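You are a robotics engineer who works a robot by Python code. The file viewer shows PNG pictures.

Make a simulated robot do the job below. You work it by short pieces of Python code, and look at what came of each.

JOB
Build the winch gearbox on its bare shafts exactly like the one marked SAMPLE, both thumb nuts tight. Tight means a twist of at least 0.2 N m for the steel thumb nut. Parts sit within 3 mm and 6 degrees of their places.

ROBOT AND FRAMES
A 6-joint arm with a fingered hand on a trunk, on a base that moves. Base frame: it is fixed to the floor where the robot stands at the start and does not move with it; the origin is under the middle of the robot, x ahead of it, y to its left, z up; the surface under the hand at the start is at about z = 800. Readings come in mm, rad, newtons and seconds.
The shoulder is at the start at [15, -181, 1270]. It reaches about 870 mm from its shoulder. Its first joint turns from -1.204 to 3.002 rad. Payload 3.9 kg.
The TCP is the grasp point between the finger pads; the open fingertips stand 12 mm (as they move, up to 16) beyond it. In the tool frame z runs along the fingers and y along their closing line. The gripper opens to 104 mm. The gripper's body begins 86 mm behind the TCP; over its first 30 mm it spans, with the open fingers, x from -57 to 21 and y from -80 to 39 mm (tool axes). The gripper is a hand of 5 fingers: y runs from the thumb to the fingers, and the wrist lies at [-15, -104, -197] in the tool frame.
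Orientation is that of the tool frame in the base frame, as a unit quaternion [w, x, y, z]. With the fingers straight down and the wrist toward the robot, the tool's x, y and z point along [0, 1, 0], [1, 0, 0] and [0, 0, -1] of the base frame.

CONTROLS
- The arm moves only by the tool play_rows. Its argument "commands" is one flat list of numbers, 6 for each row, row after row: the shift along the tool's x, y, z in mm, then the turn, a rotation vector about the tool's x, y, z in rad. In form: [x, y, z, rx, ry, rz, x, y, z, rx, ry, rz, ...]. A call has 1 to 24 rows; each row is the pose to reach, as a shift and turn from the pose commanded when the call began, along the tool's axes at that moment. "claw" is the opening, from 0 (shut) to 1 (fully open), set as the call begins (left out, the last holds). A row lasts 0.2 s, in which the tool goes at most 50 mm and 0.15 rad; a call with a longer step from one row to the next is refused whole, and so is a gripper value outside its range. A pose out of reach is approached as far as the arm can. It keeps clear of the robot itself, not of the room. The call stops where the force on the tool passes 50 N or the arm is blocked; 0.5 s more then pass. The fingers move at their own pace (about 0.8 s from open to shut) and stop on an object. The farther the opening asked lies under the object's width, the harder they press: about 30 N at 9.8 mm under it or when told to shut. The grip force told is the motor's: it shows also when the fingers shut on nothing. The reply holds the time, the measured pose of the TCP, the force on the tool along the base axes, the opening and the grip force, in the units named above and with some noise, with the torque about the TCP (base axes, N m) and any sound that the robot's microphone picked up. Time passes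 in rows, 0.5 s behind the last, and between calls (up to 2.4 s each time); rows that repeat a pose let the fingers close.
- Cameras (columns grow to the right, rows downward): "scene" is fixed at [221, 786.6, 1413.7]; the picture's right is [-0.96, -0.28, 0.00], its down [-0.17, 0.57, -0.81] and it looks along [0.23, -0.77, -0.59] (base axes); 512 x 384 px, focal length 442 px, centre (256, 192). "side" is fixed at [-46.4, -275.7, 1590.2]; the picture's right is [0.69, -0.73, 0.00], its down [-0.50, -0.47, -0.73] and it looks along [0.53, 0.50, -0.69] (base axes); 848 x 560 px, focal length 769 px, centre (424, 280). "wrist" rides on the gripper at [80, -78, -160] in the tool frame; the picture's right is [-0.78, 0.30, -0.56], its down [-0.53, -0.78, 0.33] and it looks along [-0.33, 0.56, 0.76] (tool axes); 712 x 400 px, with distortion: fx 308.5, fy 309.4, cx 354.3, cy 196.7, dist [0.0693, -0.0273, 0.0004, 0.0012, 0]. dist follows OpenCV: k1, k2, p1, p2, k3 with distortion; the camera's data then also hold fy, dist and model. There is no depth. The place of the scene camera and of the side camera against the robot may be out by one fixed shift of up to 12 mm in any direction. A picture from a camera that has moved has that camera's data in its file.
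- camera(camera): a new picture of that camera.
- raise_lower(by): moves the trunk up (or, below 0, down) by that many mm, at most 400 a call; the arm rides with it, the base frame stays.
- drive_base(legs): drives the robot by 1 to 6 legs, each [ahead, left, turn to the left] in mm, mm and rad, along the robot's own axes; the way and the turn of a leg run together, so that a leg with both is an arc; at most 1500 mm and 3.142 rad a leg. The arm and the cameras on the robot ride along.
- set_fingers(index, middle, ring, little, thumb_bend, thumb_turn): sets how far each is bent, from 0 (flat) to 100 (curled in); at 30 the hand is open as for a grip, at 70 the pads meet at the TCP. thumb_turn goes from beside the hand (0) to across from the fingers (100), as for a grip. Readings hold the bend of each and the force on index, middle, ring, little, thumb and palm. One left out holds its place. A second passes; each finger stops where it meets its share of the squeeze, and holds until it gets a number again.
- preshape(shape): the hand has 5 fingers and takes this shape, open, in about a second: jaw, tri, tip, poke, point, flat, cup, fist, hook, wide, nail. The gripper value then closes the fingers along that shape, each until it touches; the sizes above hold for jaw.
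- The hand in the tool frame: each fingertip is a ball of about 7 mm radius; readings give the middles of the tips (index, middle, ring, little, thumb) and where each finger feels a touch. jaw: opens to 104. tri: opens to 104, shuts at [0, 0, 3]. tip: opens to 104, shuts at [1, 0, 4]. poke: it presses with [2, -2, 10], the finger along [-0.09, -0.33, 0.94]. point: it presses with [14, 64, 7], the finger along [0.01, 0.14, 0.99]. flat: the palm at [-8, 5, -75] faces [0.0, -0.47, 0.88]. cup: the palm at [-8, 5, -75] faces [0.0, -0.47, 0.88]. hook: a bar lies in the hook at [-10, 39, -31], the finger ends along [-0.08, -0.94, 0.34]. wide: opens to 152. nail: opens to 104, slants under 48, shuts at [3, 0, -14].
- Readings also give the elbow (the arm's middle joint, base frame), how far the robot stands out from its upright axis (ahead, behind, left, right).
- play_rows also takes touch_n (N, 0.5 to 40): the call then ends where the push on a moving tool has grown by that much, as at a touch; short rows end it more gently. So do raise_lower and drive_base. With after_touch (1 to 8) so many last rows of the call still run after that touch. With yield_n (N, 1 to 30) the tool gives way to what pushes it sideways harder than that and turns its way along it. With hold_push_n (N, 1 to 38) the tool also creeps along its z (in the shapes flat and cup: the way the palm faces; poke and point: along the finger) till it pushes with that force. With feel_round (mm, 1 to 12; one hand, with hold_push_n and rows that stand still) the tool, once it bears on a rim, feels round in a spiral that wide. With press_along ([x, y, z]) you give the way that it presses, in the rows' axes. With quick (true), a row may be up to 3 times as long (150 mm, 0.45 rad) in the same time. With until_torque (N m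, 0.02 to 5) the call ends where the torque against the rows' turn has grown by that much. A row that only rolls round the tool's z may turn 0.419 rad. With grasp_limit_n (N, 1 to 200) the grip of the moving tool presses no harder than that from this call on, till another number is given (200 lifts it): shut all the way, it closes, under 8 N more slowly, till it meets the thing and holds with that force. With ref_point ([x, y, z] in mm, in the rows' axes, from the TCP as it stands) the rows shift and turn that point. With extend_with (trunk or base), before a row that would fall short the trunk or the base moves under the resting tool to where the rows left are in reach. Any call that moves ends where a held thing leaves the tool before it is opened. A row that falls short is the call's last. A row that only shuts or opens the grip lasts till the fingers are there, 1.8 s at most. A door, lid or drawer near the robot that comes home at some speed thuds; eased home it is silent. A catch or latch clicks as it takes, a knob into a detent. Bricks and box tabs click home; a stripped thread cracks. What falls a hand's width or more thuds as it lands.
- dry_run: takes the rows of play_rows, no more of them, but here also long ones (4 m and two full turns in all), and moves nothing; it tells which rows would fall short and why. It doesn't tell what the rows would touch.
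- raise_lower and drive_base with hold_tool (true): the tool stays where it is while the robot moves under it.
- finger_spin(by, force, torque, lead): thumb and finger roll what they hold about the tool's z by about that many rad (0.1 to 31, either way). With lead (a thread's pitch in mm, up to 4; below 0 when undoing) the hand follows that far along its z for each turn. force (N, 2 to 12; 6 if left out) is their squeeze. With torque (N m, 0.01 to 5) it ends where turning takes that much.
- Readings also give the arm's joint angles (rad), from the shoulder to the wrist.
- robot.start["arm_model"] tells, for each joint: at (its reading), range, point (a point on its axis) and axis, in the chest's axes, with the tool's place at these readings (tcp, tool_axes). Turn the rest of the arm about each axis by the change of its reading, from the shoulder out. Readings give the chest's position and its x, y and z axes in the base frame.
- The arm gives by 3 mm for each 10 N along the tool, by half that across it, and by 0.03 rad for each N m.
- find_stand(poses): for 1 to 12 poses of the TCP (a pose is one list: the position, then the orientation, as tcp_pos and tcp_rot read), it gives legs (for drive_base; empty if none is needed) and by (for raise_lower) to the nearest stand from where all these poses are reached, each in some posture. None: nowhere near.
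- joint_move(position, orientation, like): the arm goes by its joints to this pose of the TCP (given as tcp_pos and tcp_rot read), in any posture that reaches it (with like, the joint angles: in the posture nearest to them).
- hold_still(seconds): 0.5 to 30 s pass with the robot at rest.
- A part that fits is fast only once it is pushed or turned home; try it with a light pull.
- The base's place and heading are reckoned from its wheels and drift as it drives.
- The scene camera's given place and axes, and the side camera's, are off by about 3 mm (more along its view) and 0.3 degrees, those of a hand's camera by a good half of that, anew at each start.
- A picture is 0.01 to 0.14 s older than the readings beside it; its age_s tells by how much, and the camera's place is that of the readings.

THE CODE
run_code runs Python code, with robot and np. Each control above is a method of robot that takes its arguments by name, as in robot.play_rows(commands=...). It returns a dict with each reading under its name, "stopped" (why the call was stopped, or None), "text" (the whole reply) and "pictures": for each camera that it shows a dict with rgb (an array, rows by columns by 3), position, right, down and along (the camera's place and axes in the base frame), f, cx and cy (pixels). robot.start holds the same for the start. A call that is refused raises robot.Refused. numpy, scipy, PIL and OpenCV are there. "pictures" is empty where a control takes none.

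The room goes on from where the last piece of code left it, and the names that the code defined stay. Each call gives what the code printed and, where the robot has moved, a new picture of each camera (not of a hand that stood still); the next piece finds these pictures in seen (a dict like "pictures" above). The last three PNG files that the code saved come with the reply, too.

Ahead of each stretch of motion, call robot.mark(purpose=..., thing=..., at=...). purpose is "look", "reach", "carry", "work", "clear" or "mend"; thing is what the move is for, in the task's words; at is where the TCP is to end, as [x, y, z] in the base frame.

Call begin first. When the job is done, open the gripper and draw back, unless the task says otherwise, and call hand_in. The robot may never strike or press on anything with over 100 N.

Request:
begin()

```text
The code runs in /workdir/runs/start0.
clock: 0.0
tcp_pos: [491.9, -263.0, 1065.7]
tcp_rot: [-0.001, 0.707, 0.707, -0.001]
force: [-0.7, -0.8, 1.0]
wrist_torque: [-0.01, -0.01, 0.02]
width: 103.6
gripper_force: 0.1
shape: jaw
bend: [30.0, 30.0, 30.0, 30.0, 30.0, 97.0]
finger forces: [0.0, 0.1, 0.1, 0.0, 0.0, 0.1]
fingertips: [[6.3, 58.5, 2.7], [-11.0, 58.7, 3.5], [-27.7, 58.7, 0.4], [-42.9, 56.4, -18.8], [-0.1, -58.9, 2.8]]
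joint angles: [0.578, 0.157, 0.0, 2.1, 0.173, -2.005, 0.087]
elbow: [212.5, -232.9, 1009.2]
trunk travel left (down, up): [-373.0, 84.0]
robot x, y, heading: [-2.5, 1.6, 0.001]
stands out: [568.0, 284.0, 284.0, 325.0]
chest position: [-23.7, -2.1, 1269.9]
chest axes: [[0.9998, 0.0001, -0.0211], [0.0, 1.0, 0.0023], [0.0211, -0.0023, 0.9998]]
at 0 s; pictures: scene, wrist, side
```

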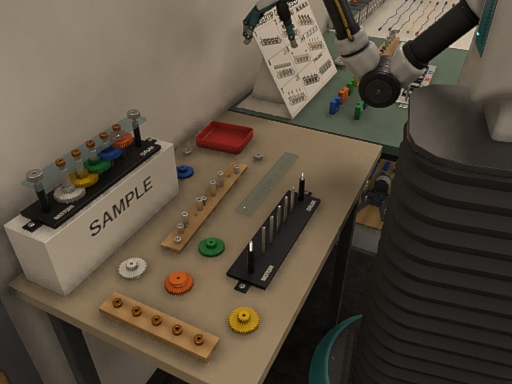

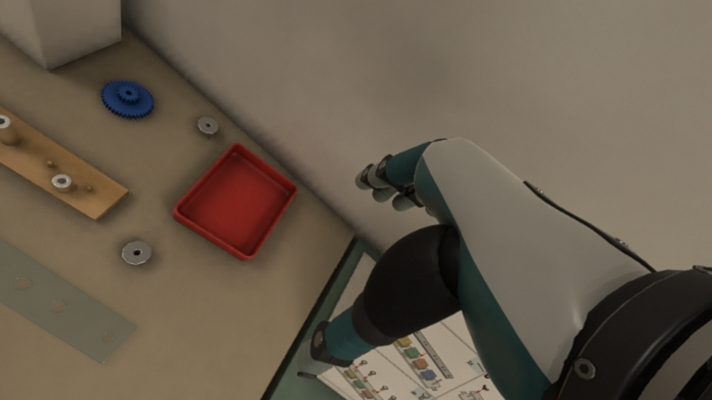

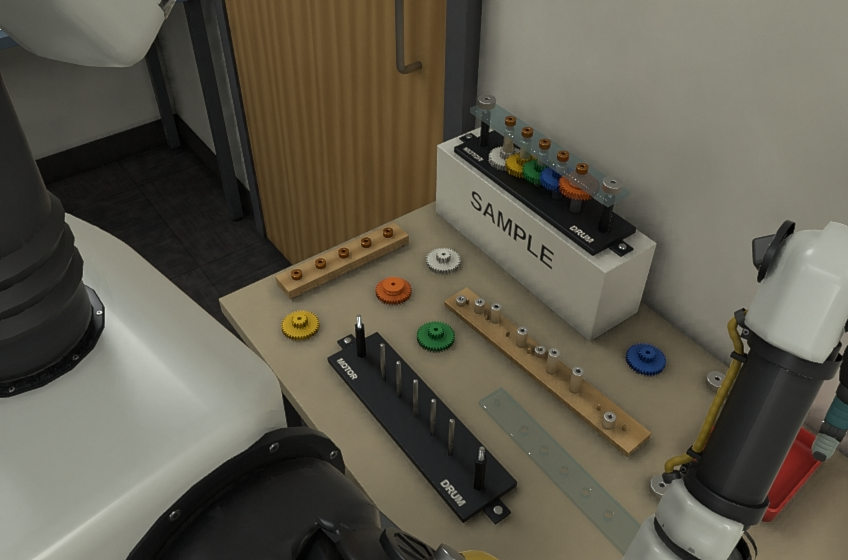

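```python
import cv2, os, json
from PIL import Image
print(robot.start.keys())
print(robot.start['arm_model'])
P=robot.start['pictures']
for k,v in P.items():
    print(k,{a:b for a,b in v.items() if a!='rgb'})
def crop(pic,x0,y0,x1,y1,s,name):
    im=pic['rgb'] if isinstance(pic,dict) else pic
    c=im[y0:y1,x0:x1]
    c=cv2.resize(c,None,fx=s,fy=s,interpolation=cv2.INTER_CUBIC)
    Image.fromarray(c).save(name)
crop(P['side'],430,80,670,280,5,'a.png')
crop(P['scene'],0,95,190,255,6,'b.png')
crop(P['side'],420,270,740,480,4,'c.png')
print(os.getcwd())
```

```text
dict_keys(['stopped', 'text', 'clock', 'tcp_pos', 'tcp_rot', 'force', 'wrist_torque', 'width', 'gripper_force', 'shape', 'bend', 'finger forces', 'fingertips', 'joint angles', 'elbow', 'trunk travel left (down, up)', 'robot x, y, heading', 'stands out', 'chest position', 'chest axes', 'pictures', 'arm_model'])
{'at': [0.57805, 0.15795, 0.0, 2.09911, 0.17261, -2.00469, 0.08674], 'range': [[-1.15192, 2.96706], [-0.40143, 2.56563], [0.0, 0.0], [0.03491, 2.51327], [-2.86234, 2.86234], [-2.00713, 2.00713], [-3.00197, 3.00197]], 'point': [[38.5, -108.6, 1.3], [38.5, -178.3, 1.5], [92.2, -194.2, -80.5], [242.4, -231.0, -255.6], [312.6, -227.2, -182.4], [409.6, -271.9, 4.3], [443.6, -272.1, -38.9]], 'axis': [[0.0, -1.0, 0.0023], [-0.8369, -0.0012, -0.5474], [0.0, 0.0, 0.0], [-0.0861, -0.9872, 0.1339], [0.4503, 0.0813, 0.8892], [0.0677, -0.9961, 0.0568], [0.6185, -0.0028, -0.7858]], 'slides': [False, False, False, False, False, False, False], 'tcp': [518.2, -257.6, -190.7], 'tool_axes': [[0.0004, 1.0, -0.0032], [0.9998, -0.0003, 0.021], [0.021, -0.0032, -0.9998]]}
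scene {'position': array([ 221. ,  786.6, 1413.7]), 'right': array([-0.9593, -0.2823,  0.    ]), 'down': array([-0.1671,  0.5679, -0.8059]), 'along': array([ 0.2275, -0.7732, -0.592 ]), 'f': 441.7, 'cx': 256.0, 'cy': 192.0, 'age_s': 0.045}
wrist {'position': array([ 413.9, -183.5, 1225.7]), 'right': array([ 0.2959, -0.7772,  0.5554]), 'down': array([-0.7779, -0.5335, -0.3321]), 'along': array([ 0.5543, -0.3338, -0.7624]), 'f': 308.5, 'cx': 354.3, 'cy': 196.7, 'fy': 309.4, 'dist': array([ 0.0693, -0.0273,  0.0004,  0.0012,  0.    ]), 'model': 'radial', 'age_s': 0.024}
side {'position': array([ -46.4, -275.7, 1590.2]), 'right': array([ 0.6887, -0.7251,  0.    ]), 'down': array([-0.4992, -0.4742, -0.7252]), 'along': array([ 0.5258,  0.4994, -0.6885]), 'f': 769.3, 'cx': 424.0, 'cy': 280.0, 'age_s': 0.048}
/workdir/runs/start0
at 0 s; pictures: a.png, b.png, c.png
```

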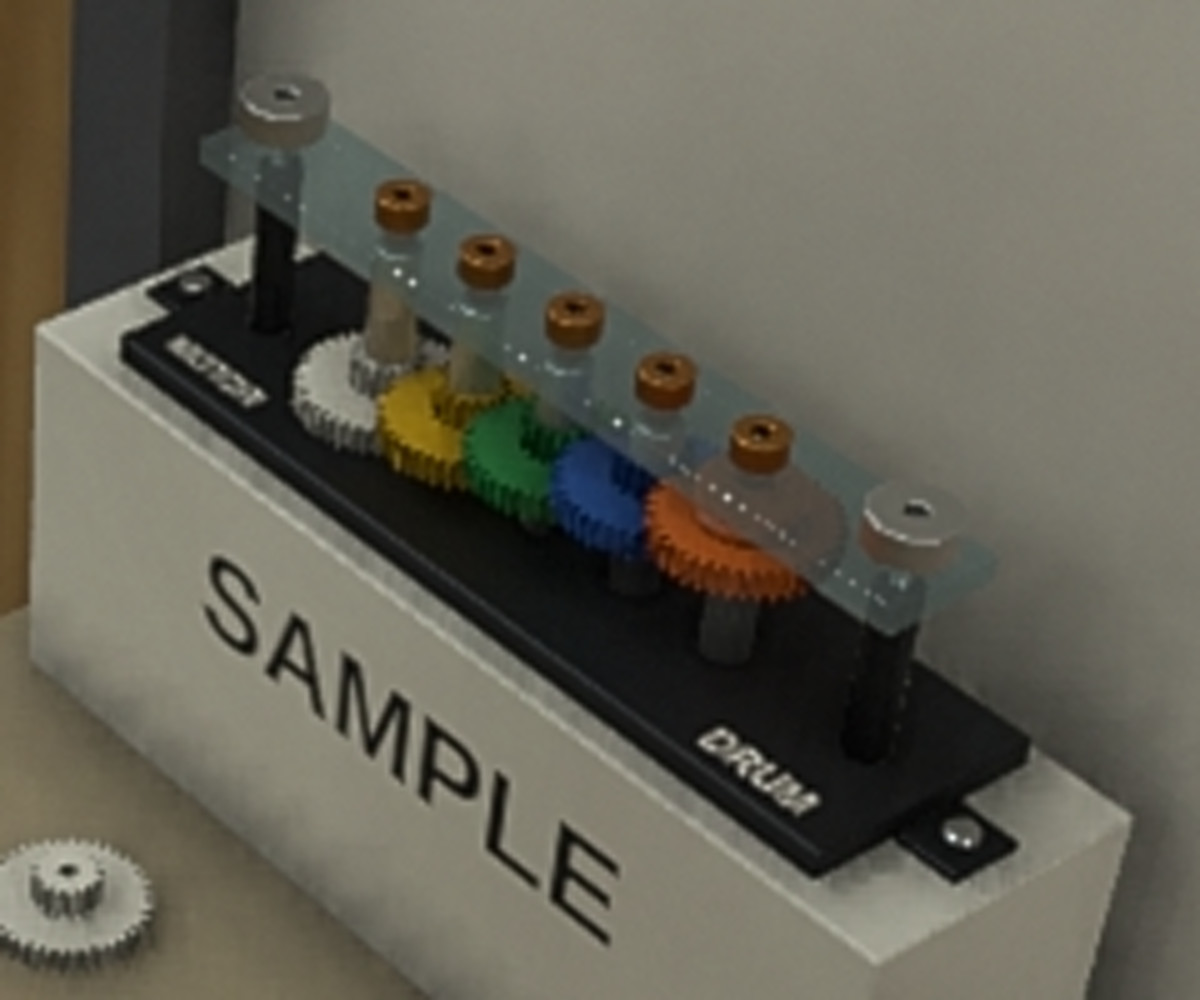

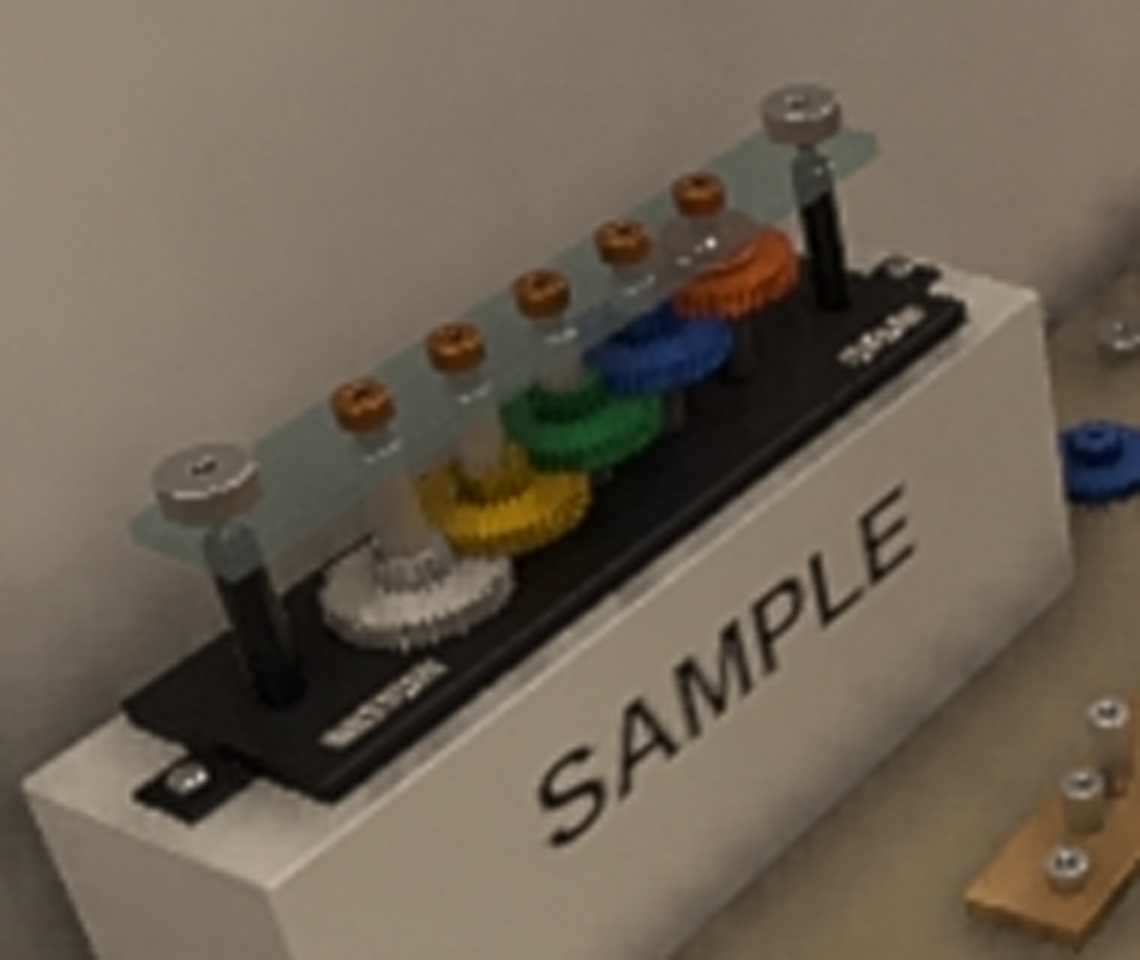

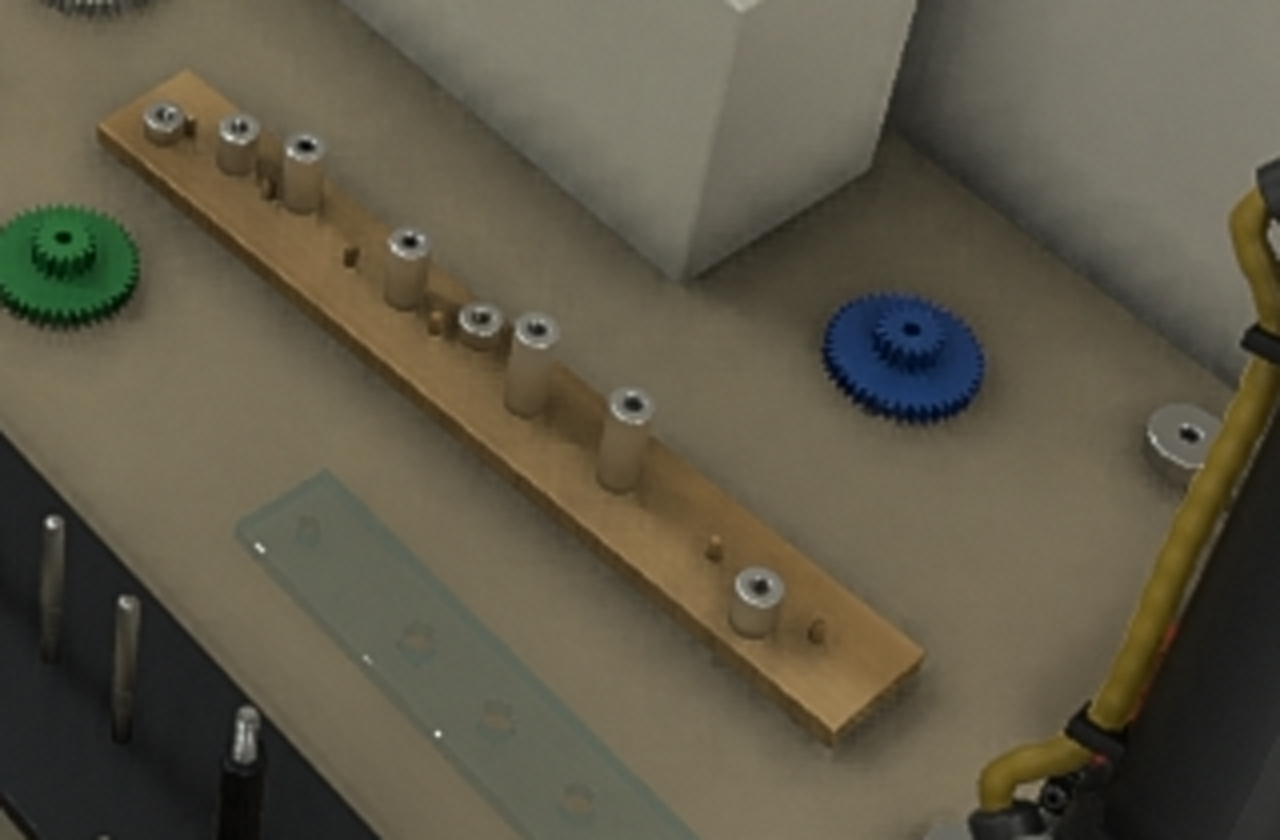

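```python
def avg(cam,n=8):
    acc=None
    for i in range(n):
        r=robot.camera(camera=cam); p=r['pictures'][cam]
        acc=p['rgb'].astype(np.float32) if acc is None else acc+p['rgb']
    q=dict(p); q['rgb']=np.clip(acc/n+0.5,0,255).astype(np.uint8); q['f32']=acc/n
    return q
S0=avg('side',12); C0=avg('scene',12); W0=avg('wrist',8)
crop(S0,260,210,540,540,4,'a.png')
crop(C0,90,110,340,370,5,'b.png')
crop(W0,0,0,356,400,3,'c.png')
print(robot.camera(camera='side')['text'])
```

```text
taken
at 0 s; pictures: a.png, b.png, c.png
```

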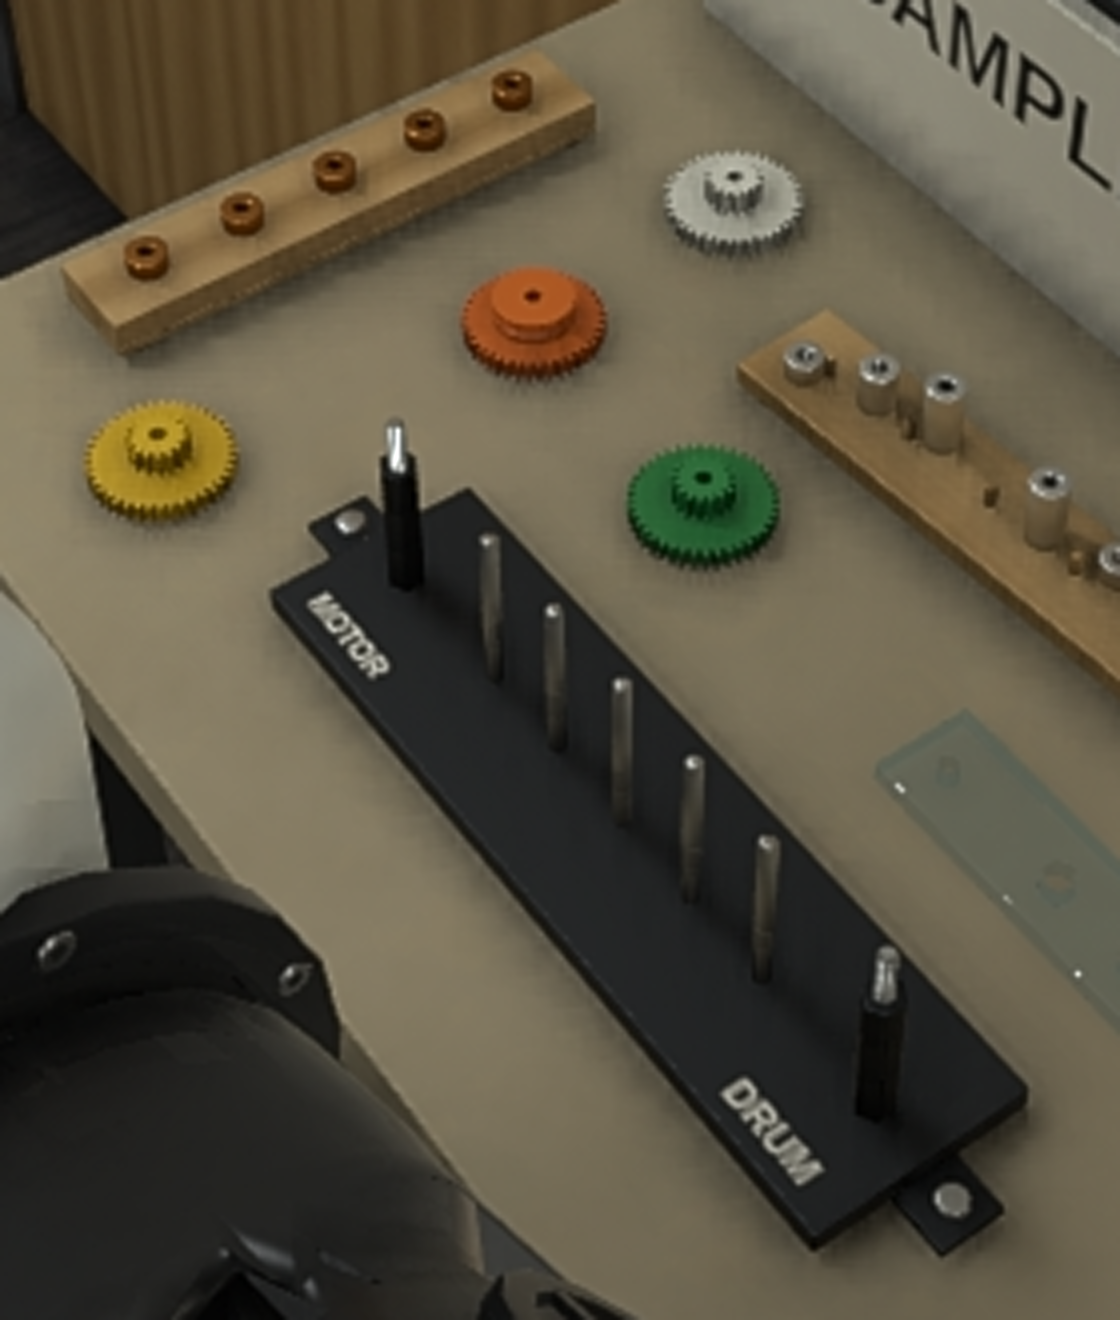

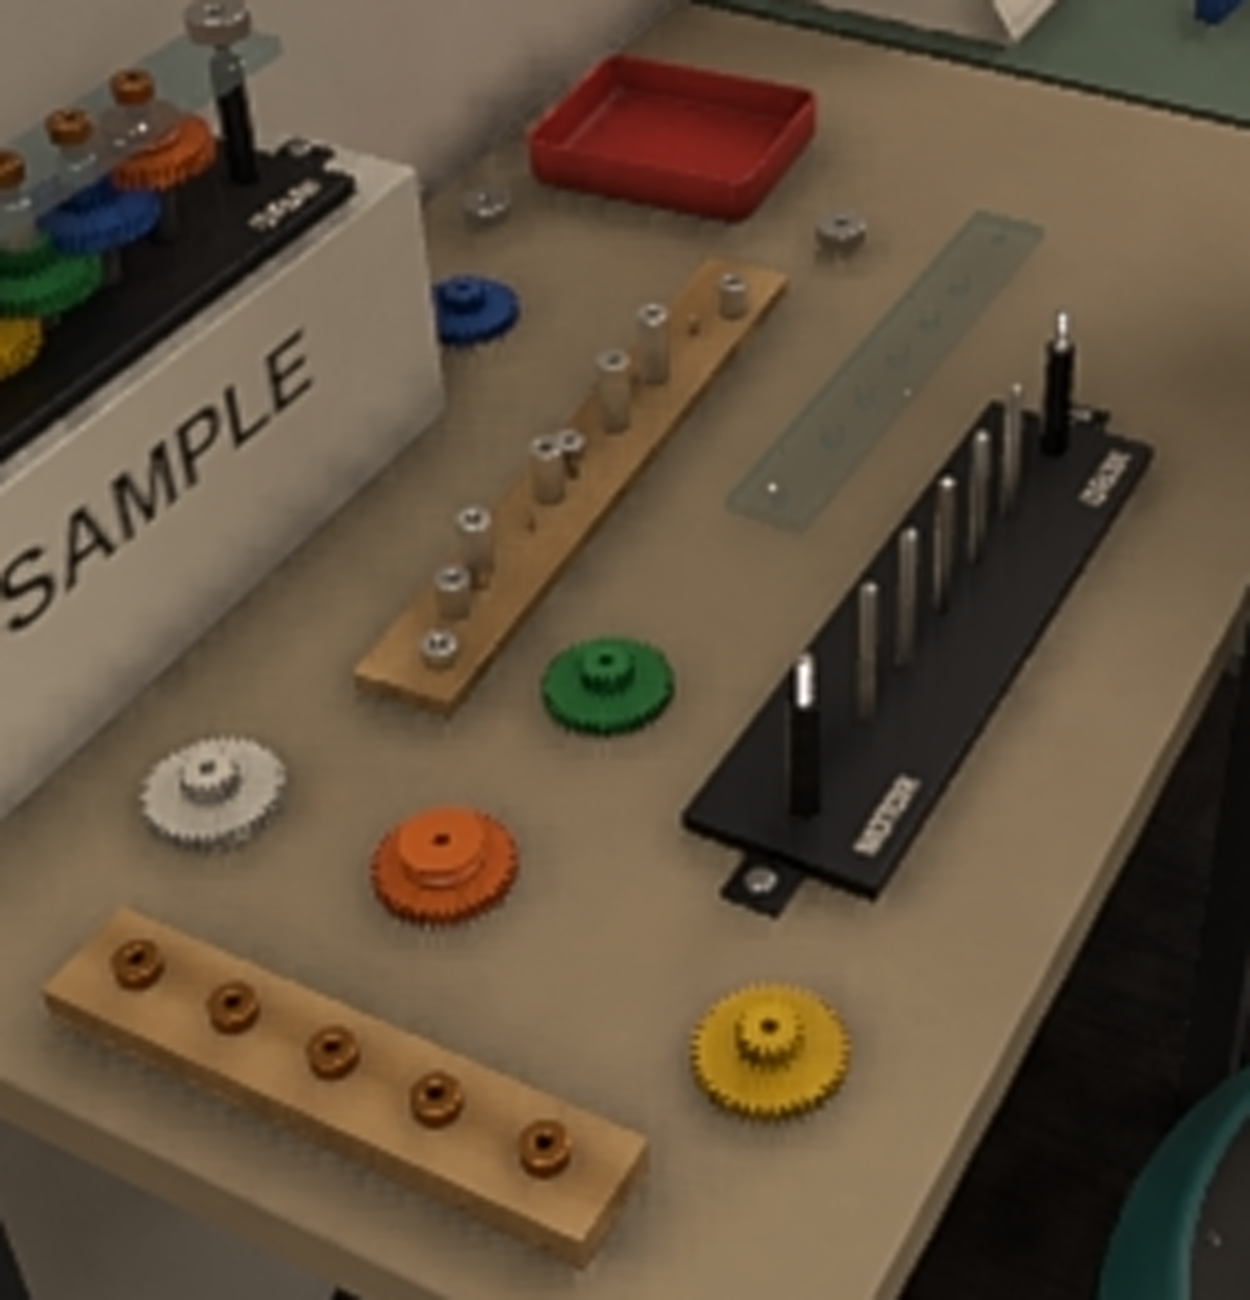

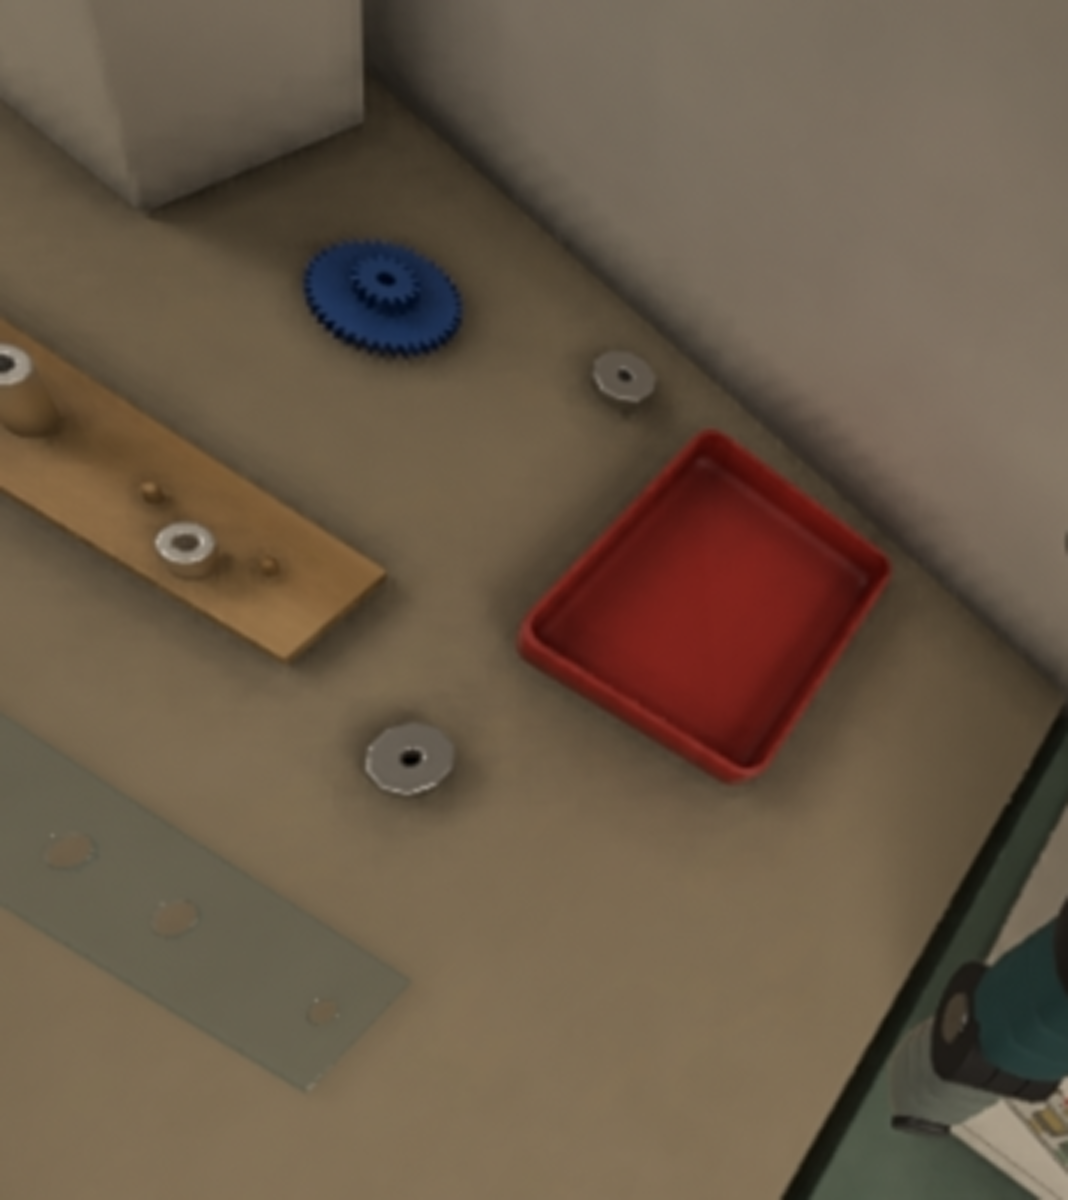

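```python
from scipy.spatial.transform import Rotation as Rot
from scipy.optimize import least_squares
def camR(p): return np.array([p['right'],p['down'],p['along']],float)
def proj(p,X):
    X=np.atleast_2d(np.asarray(X,float)); R=camR(p)
    c=(X-p['position'])@R.T
    x=c[:,0]/c[:,2]; y=c[:,1]/c[:,2]
    if 'dist' in p:
        k1,k2,p1,p2,k3=p['dist']; r2=x*x+y*y
        s=1+k1*r2+k2*r2*r2+k3*r2**3
        x,y=x*s+2*p1*x*y+p2*(r2+2*x*x), y*s+p1*(r2+2*y*y)+2*p2*x*y
    return np.stack([p['f']*x+p['cx'],p.get('fy',p['f'])*y+p['cy']],1)
def ray(p,uv):
    u,v=uv
    if 'dist' in p:
        K=np.array([[p['f'],0,p['cx']],[0,p['fy'],p['cy']],[0,0,1]])
        x,y=cv2.undistortPoints(np.array([[[u,v]]],float),K,np.array(p['dist'],float))[0,0]
    else: x,y=(u-p['cx'])/p['f'],(v-p['cy'])/p['f']
    d=np.array([x,y,1])@camR(p); return d/np.linalg.norm(d)
def onz(p,uv,z):
    d=ray(p,uv); o=np.array(p['position'],float); return o+d*(z-o[2])/d[2]
def tri(obs):
    A=np.zeros((3,3)); b=np.zeros(3)
    for p,uv in obs:
        d=ray(p,uv); M=np.eye(3)-np.outer(d,d); A+=M; b+=M@p['position']
    X=np.linalg.solve(A,b)
    return X,[np.round(proj(p,X)[0]-uv,1) for p,uv in obs]
def zoom(pic,x0,y0,x1,y1,s,name,pts=None,gain=1.0,gamma=1.0,step=10,lines=None):
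    im=pic.get('f32',pic['rgb']) if isinstance(pic,dict) else pic
    H,W=im.shape[:2]; x0=int(max(0,x0));y0=int(max(0,y0));x1=int(min(W,x1));y1=int(min(H,y1))
    c=im[y0:y1,x0:x1].astype(np.float32)
    c=cv2.resize(c,None,fx=s,fy=s,interpolation=cv2.INTER_CUBIC)
    c=np.clip(255*(np.clip(c*gain,0,255)/255)**gamma,0,255).astype(np.uint8).copy()
    T=lambda u,v:(int(round((u-x0+0.5)*s-0.5)),int(round((v-y0+0.5)*s-0.5)))
    for u in range((x0//step+1)*step,x1,step):
        a=T(u,y0)[0]; cv2.line(c,(a,0),(a,8),(255,255,0),1); cv2.putText(c,str(u),(a-12,20),0,0.38,(255,255,0),1)
    for v in range((y0//step+1)*step,y1,step):
        a=T(x0,v)[1]; cv2.line(c,(0,a),(8,a),(255,255,0),1); cv2.putText(c,str(v),(10,a+4),0,0.38,(255,255,0),1)
    if pts is not None:
        for q in pts: cv2.drawMarker(c,T(*q),(255,0,255),cv2.MARKER_CROSS,9,1)
    if lines is not None:
        for L in lines: cv2.polylines(c,[np.array([T(*q) for q in L],np.int32)],False,(0,255,255),1,cv2.LINE_AA)
    if name: Image.fromarray(c).save(name)
    return c
def unz(x0,y0,s,a,b): return np.array([x0+(a+0.5)/s-0.5,y0+(b+0.5)/s-0.5])
zoom(S0,460,85,640,255,7,'a.png',gamma=0.7)
zoom(C0,15,100,165,235,8,'b.png',gamma=0.7)
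sd=lambda a,b:unz(260,210,4,a,b); sc=lambda a,b:unz(90,110,5,a,b); s2=lambda a,b:unz(420,270,4,a,b); w0=lambda a,b:unz(0,0,3,a,b)
F={'white':(sd(735,176),sc(208,768)),'orange':(sd(533,296),sc(441,840)),'yellow':(sd(157,434),sc(769,1027)),'green':(sd(703,478),sc(605,661)),
'blue':(s2(911,329),sc(464,289)),
'b1':(sd(146,251),sc(544,1142)),'b2':(sd(241,207),sc(436,1093)),'b3':(sd(334,165),sc(333,1047)),'b4':(sd(424,123),sc(233,1002)),'b5':(sd(512,83),sc(137,959)),
'postM':(sd(395,424),sc(805,659)),'sh1':(sd(489,540),sc(869,587)),'sh2':(sd(554,610),sc(908,533)),'sh3':(sd(622,684),sc(946,482)),'sh4':(sd(694,762),sc(982,434)),'sh5':(sd(768,842),sc(1016,388)),'postD':(sd(887,955),sc(1062,315)),
'sp1':(s2(164,116),sc(438,644)),'sp2':(s2(238,127),sc(452,577)),'sp3':(s2(305,146),sc(473,519)),'sp4':(s2(409,242),sc(546,446)),'sp5':(s2(480,317),sc(569,439)),'sp6':(s2(537,329),sc(613,361)),'sp7':(s2(632,404),sc(653,314)),'sp8':(s2(759,585),sc(732,283)),
'nutA':(s2(1190,435),sc(487,201)),'screwM':(sd(350,521),sc(761,880)),'screwD':(sd(952,1199),sc(1085,414)),
'cornerMa':(sd(272,592),sc(876,890)),'cornerMb':(sd(470,488),sc(684,818)),'cornerDa':(sd(814,1240),sc(1153,449))}
X0={}
for k,(a,b) in F.items():
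    X,e=tri([(S0,a),(C0,b)]); X0[k]=X; print(k,np.round(X,1),e)
for k,uv in {'blue':w0(386,278),'nutA':w0(624,375),'sp8':w0(185,542),'sp7':w0(4,363)}.items():
    print(k,proj(W0,X0[k])[0]-uv, onz(W0,uv,X0[k][2]))
```

```text
white [602.1 298.  825.9] [array([ 1. , -1.3]), array([1.1, 0.9])]
orange [504.5 306.6 826. ] [array([ 1.4, -1.5]), array([1.3, 1. ])]
yellow [367.6 351.1 826.1] [array([ 1.8, -1.5]), array([1.7, 1.1])]
green [482.4 202.3 825. ] [array([ 1.6, -1.7]), array([1.3, 1. ])]
blue [645.3 -27.6 824. ] [array([ 1.3, -1.6]), array([0.8, 0.8])]
b1 [418.6 417.7 834.6] [array([ 1.5, -1.4]), array([1.6, 1.1])]
b2 [457.6 410.8 834.8] [array([ 1.4, -1.4]), array([1.5, 1.1])]
b3 [496.7 403.8 834.5] [array([ 1.2, -1.3]), array([1.3, 1. ])]
b4 [536.  396.9 834.6] [array([ 1.1, -1.2]), array([1.2, 0.9])]
b5 [575.4 389.8 834.4] [array([ 1. , -1.2]), array([1.1, 0.9])]
postM [387.  247.1 890.9] [array([ 1.7, -1.6]), array([1.4, 1. ])]
sh1 [378.1 195.7 883.2] [array([ 1.8, -1.8]), array([1.4, 1. ])]
sh2 [372.3 161.6 883. ] [array([ 2. , -1.9]), array([1.4, 1. ])]
sh3 [366.1 127.1 882.8] [array([ 2.1, -2. ]), array([1.4, 1. ])]
sh4 [359.9  92.4 882.5] [array([ 2.1, -2. ]), array([1.4, 1. ])]
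sh5 [353.6  58.1 882.7] [array([ 2.2, -2.1]), array([1.3, 0.9])]
postD [345.2   7.5 887.9] [array([ 2.2, -2.1]), array([1.3, 0.9])]
sp1 [547.4 214.6 828. ] [array([ 1.4, -1.7]), array([1.2, 1. ])]
sp2 [553.3 186.2 837.7] [array([ 1.4, -1.6]), array([1.1, 0.9])]
sp3 [555.6 158.8 845.7] [array([ 1.3, -1.6]), array([1.1, 0.9])]
sp4 [545.3 105.5 846. ] [array([ 1.6, -1.9]), array([1.2, 1. ])]
sp5 [548.1  76.5 828.5] [array([ 1.4, -1.6]), array([1. , 0.8])]
sp6 [536.7  48.6 853.9] [array([ 1.4, -1.6]), array([0.9, 0.8])]
sp7 [532.3   8.9 854. ] [array([ 1.5, -1.8]), array([1. , 0.8])]
sp8 [515.5 -52.8 835.3] [array([ 1.7, -2. ]), array([1. , 0.9])]
nutA [ 672.  -115.2  819.1] [array([ 1.2, -1.5]), array([0.7, 0.7])]
screwM [392.9 282.1 814. ] [array([ 1.8, -1.6]), array([1.5, 1. ])]
screwD [337.3 -27.7 812.7] [array([ 1.9, -1.7]), array([1. , 0.7])]
cornerMa [352.5 276.1 815.6] [array([ 1.7, -1.4]), array([1.4, 0.9])]
cornerMb [429.6 262.5 815.4] [array([ 1.2, -1.2]), array([1. , 0.7])]
cornerDa [301.9  -8.5 813.6] [array([ 2.5, -2.3]), array([1.4, 0.9])]
blue [-3.20281415 -3.77820046] [643.16414848 -32.55946829 823.98913989]
nutA [-0.82039267 -2.59052838] [ 669.18583719 -117.93912839  819.07042296]
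sp8 [-4.1078126  -3.27320184] [514.38092062 -57.09672811 835.31440263]
sp7 [-8.00164603 -4.42953808] [532.22382217   2.54821833 853.95828851]
at 0 s; pictures: a.png, b.png
```

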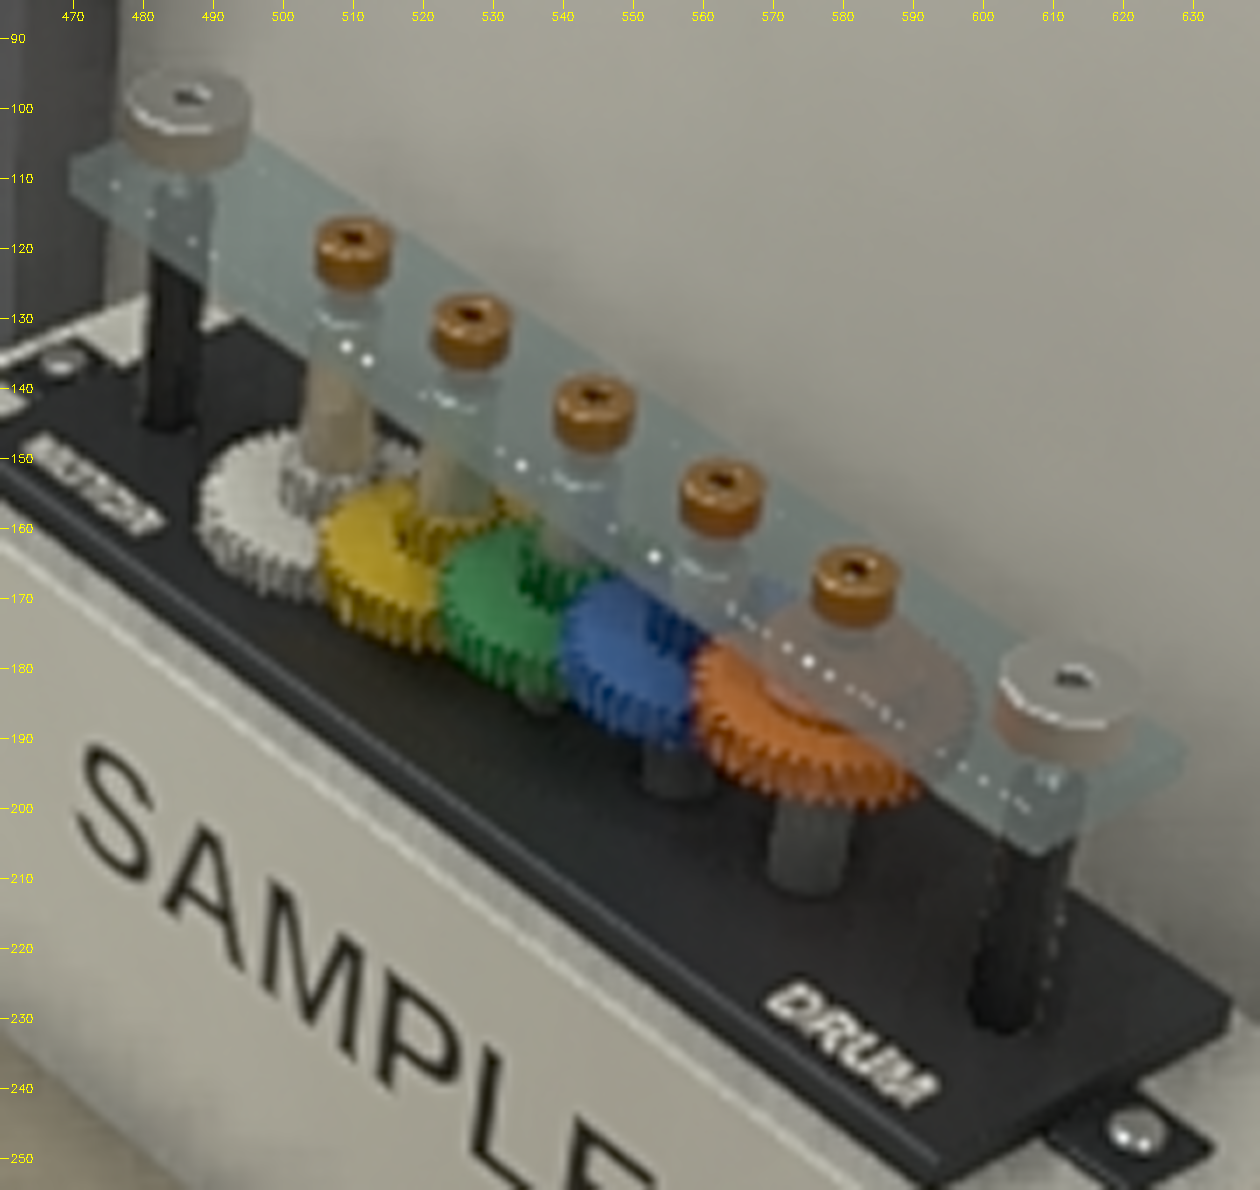

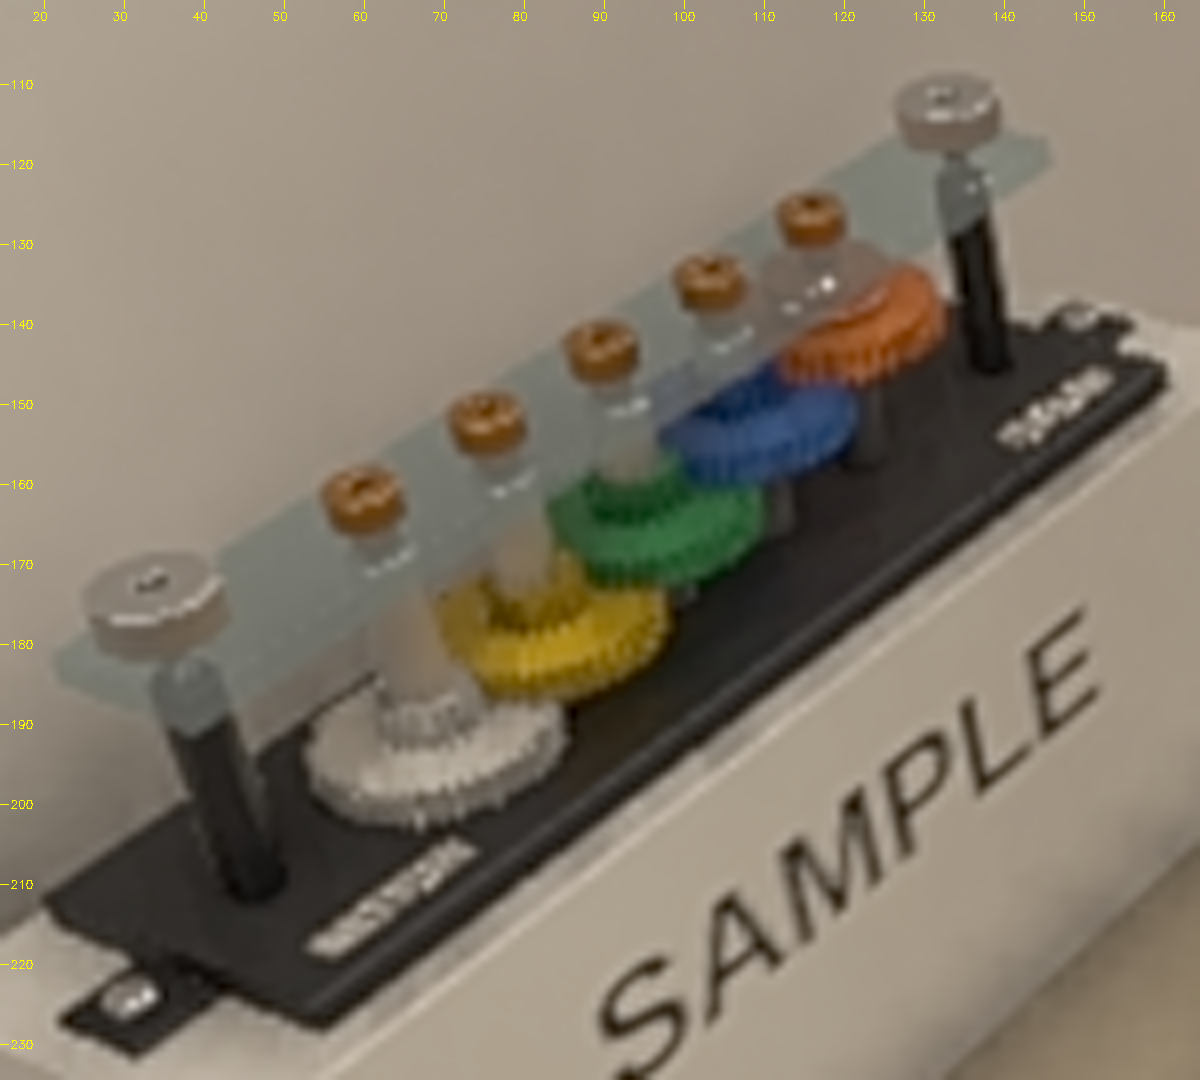

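```python
za=lambda a,b:unz(460,85,7,a,b); zb=lambda a,b:unz(15,100,8,a,b)
G={'nutM':(za(188,97),zb(151,582)),'nutD':(za(1072,679),zb(947,98)),'B1':(za(353,238),zb(362,488)),'B2':(za(471,315),zb(486,412)),'B3':(za(594,397),zb(601,340)),'B4':(za(722,482),zb(709,273)),'B5':(za(855,569),zb(811,209)),
'screwM':(za(60,360),zb(130,995)),'screwD':(za(1137,1128),zb(1076,316))}
XS={}
for k,(a,b) in G.items():
    X,e=tri([(S0,a),(C0,b)]); XS[k]=X; print(k,np.round(X,1),e)
zt=807
for k,uv in {'tableFL':(220,298),'table front':(300,420),'boxFL':(437,212),'boxFR':(590,339),'boxBR':(637,312),'wall1':(642,302),'wall2':(730,368),'plate c1':(479,403),'plate c2':(501,388),'spb1':(444,303),'spb2':(628,456),'spb3':(651,434)}.items(): print(k,np.round(onz(S0,uv,zt),1))
for k,uv in {'tFL':(218,384),'tFR':(381,146),'tBR':(229,108),'tBL':(8,286),'boxFL':(66,296),'boxFR':(178,193)}.items(): print(k,np.round(onz(C0,uv,zt),1))
for k,uv in {'wall1':w0(400,100),'wall2':w0(1060,690),'boxFR':w0(148,212),'boxBR':w0(362,122),'pl1':w0(410,981),'pl2':w0(311,1091),'h7':w0(322,1011),'h6':w0(176,917),'h5':w0(70,851)}.items(): print(k,np.round(onz(W0,uv,zt),1))
print('nutB',tri([(W0,w0(410,758)),(C0,sc(841,222))]))
print('box top',tri([(S0,unz(430,80,5,877,962)),(C0,unz(0,95,6,1037,294))]))
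def Rdown(yaw):  # tool y at angle yaw from base x, z down
    c,s=np.cos(yaw),np.sin(yaw); return np.array([[-s,c,0],[c,s,0],[0,0,-1]]).T
def quat(R):
    q=Rot.from_matrix(R).as_quat(); return [q[3],q[0],q[1],q[2]]
def Rq(q): return Rot.from_quat([q[1],q[2],q[3],q[0]]).as_matrix()
y0=np.radians(-10)
poses=[list(p)+quat(Rdown(y0)) for p in [(575,390,835),(602,298,820),(368,351,820),(672,-115,815),(345,7,885),(387,247,920),(345,7,920),(450,-50,810),(419,418,835)]]
print(robot.find_stand(poses=poses)['text'])
```

```text
nutM [ 720.6  329.3 1024.9] [array([ 0.5, -1. ]), array([0.8, 0.8])]
nutD [ 679.1   89.2 1022.7] [array([ 0.7, -1.2]), array([0.6, 0.7])]
B1 [ 711.6  278.3 1017.6] [array([ 0.5, -1. ]), array([0.7, 0.7])]
B2 [ 705.5  244.  1017.5] [array([ 0.5, -0.9]), array([0.6, 0.6])]
B3 [ 699.6  209.6 1017.2] [array([ 0.6, -1. ]), array([0.6, 0.7])]
B4 [ 693.7  175.2 1016.8] [array([ 0.6, -1.1]), array([0.6, 0.7])]
B5 [ 687.6  140.8 1016.8] [array([ 0.6, -1.1]), array([0.6, 0.7])]
screwM [726.  363.9 944.8] [array([ 0.7, -1.2]), array([1. , 0.9])]
screwD [673.5  54.8 942.6] [array([ 1.2, -1.8]), array([0.9, 1. ])]
tableFL [321.6 479.9 807. ]
table front [262.8 230.2 807. ]
boxFL [683.1 387.9 807. ]
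boxFR [623.1  47.  807. ]
boxBR [711.8  28.3 807. ]
wall1 [734.   33.9 807. ]
wall2 [ 707.5 -116.6  807. ]
plate c1 [435.7  86.2 807. ]
plate c2 [473.5  81.3 807. ]
spb1 [536.7 238.6 807. ]
spb2 [498.3 -93.6 807. ]
spb3 [544.6 -96.7 807. ]
tFL [373.8 463.4 807. ]
tFR [ 189.3 -302.7  807. ]
tBR [ 660.6 -408.1  807. ]
tBL [801.5 394.2 807. ]
boxFL [687.3 384.6 807. ]
boxFR [626.1  48.9 807. ]
wall1 [733.7  21.5 807. ]
wall2 [ 660.  -386.2  807. ]
boxFR [622.4  38.8 807. ]
boxBR [712.  23. 807.]
pl1 [ 425.3 -189.4  807. ]
pl2 [ 389.2 -183.7  807. ]
h7 [ 409.4 -172.4  807. ]
h6 [ 419.5 -121.8  807. ]
h5 [425.6 -87.8 807. ]
nutB (array([ 488.38129842, -146.66399168,  820.95577717]), [array([ 1.1, -2.1]), array([0.9, 0.2])])
box top (array([623.9567874 ,  46.11688303, 934.97712707]), [array([ 1.2, -1.6]), array([0.8, 0.8])])
legs: None
by: None
at 0 s; pictures: scene, wrist, side
```

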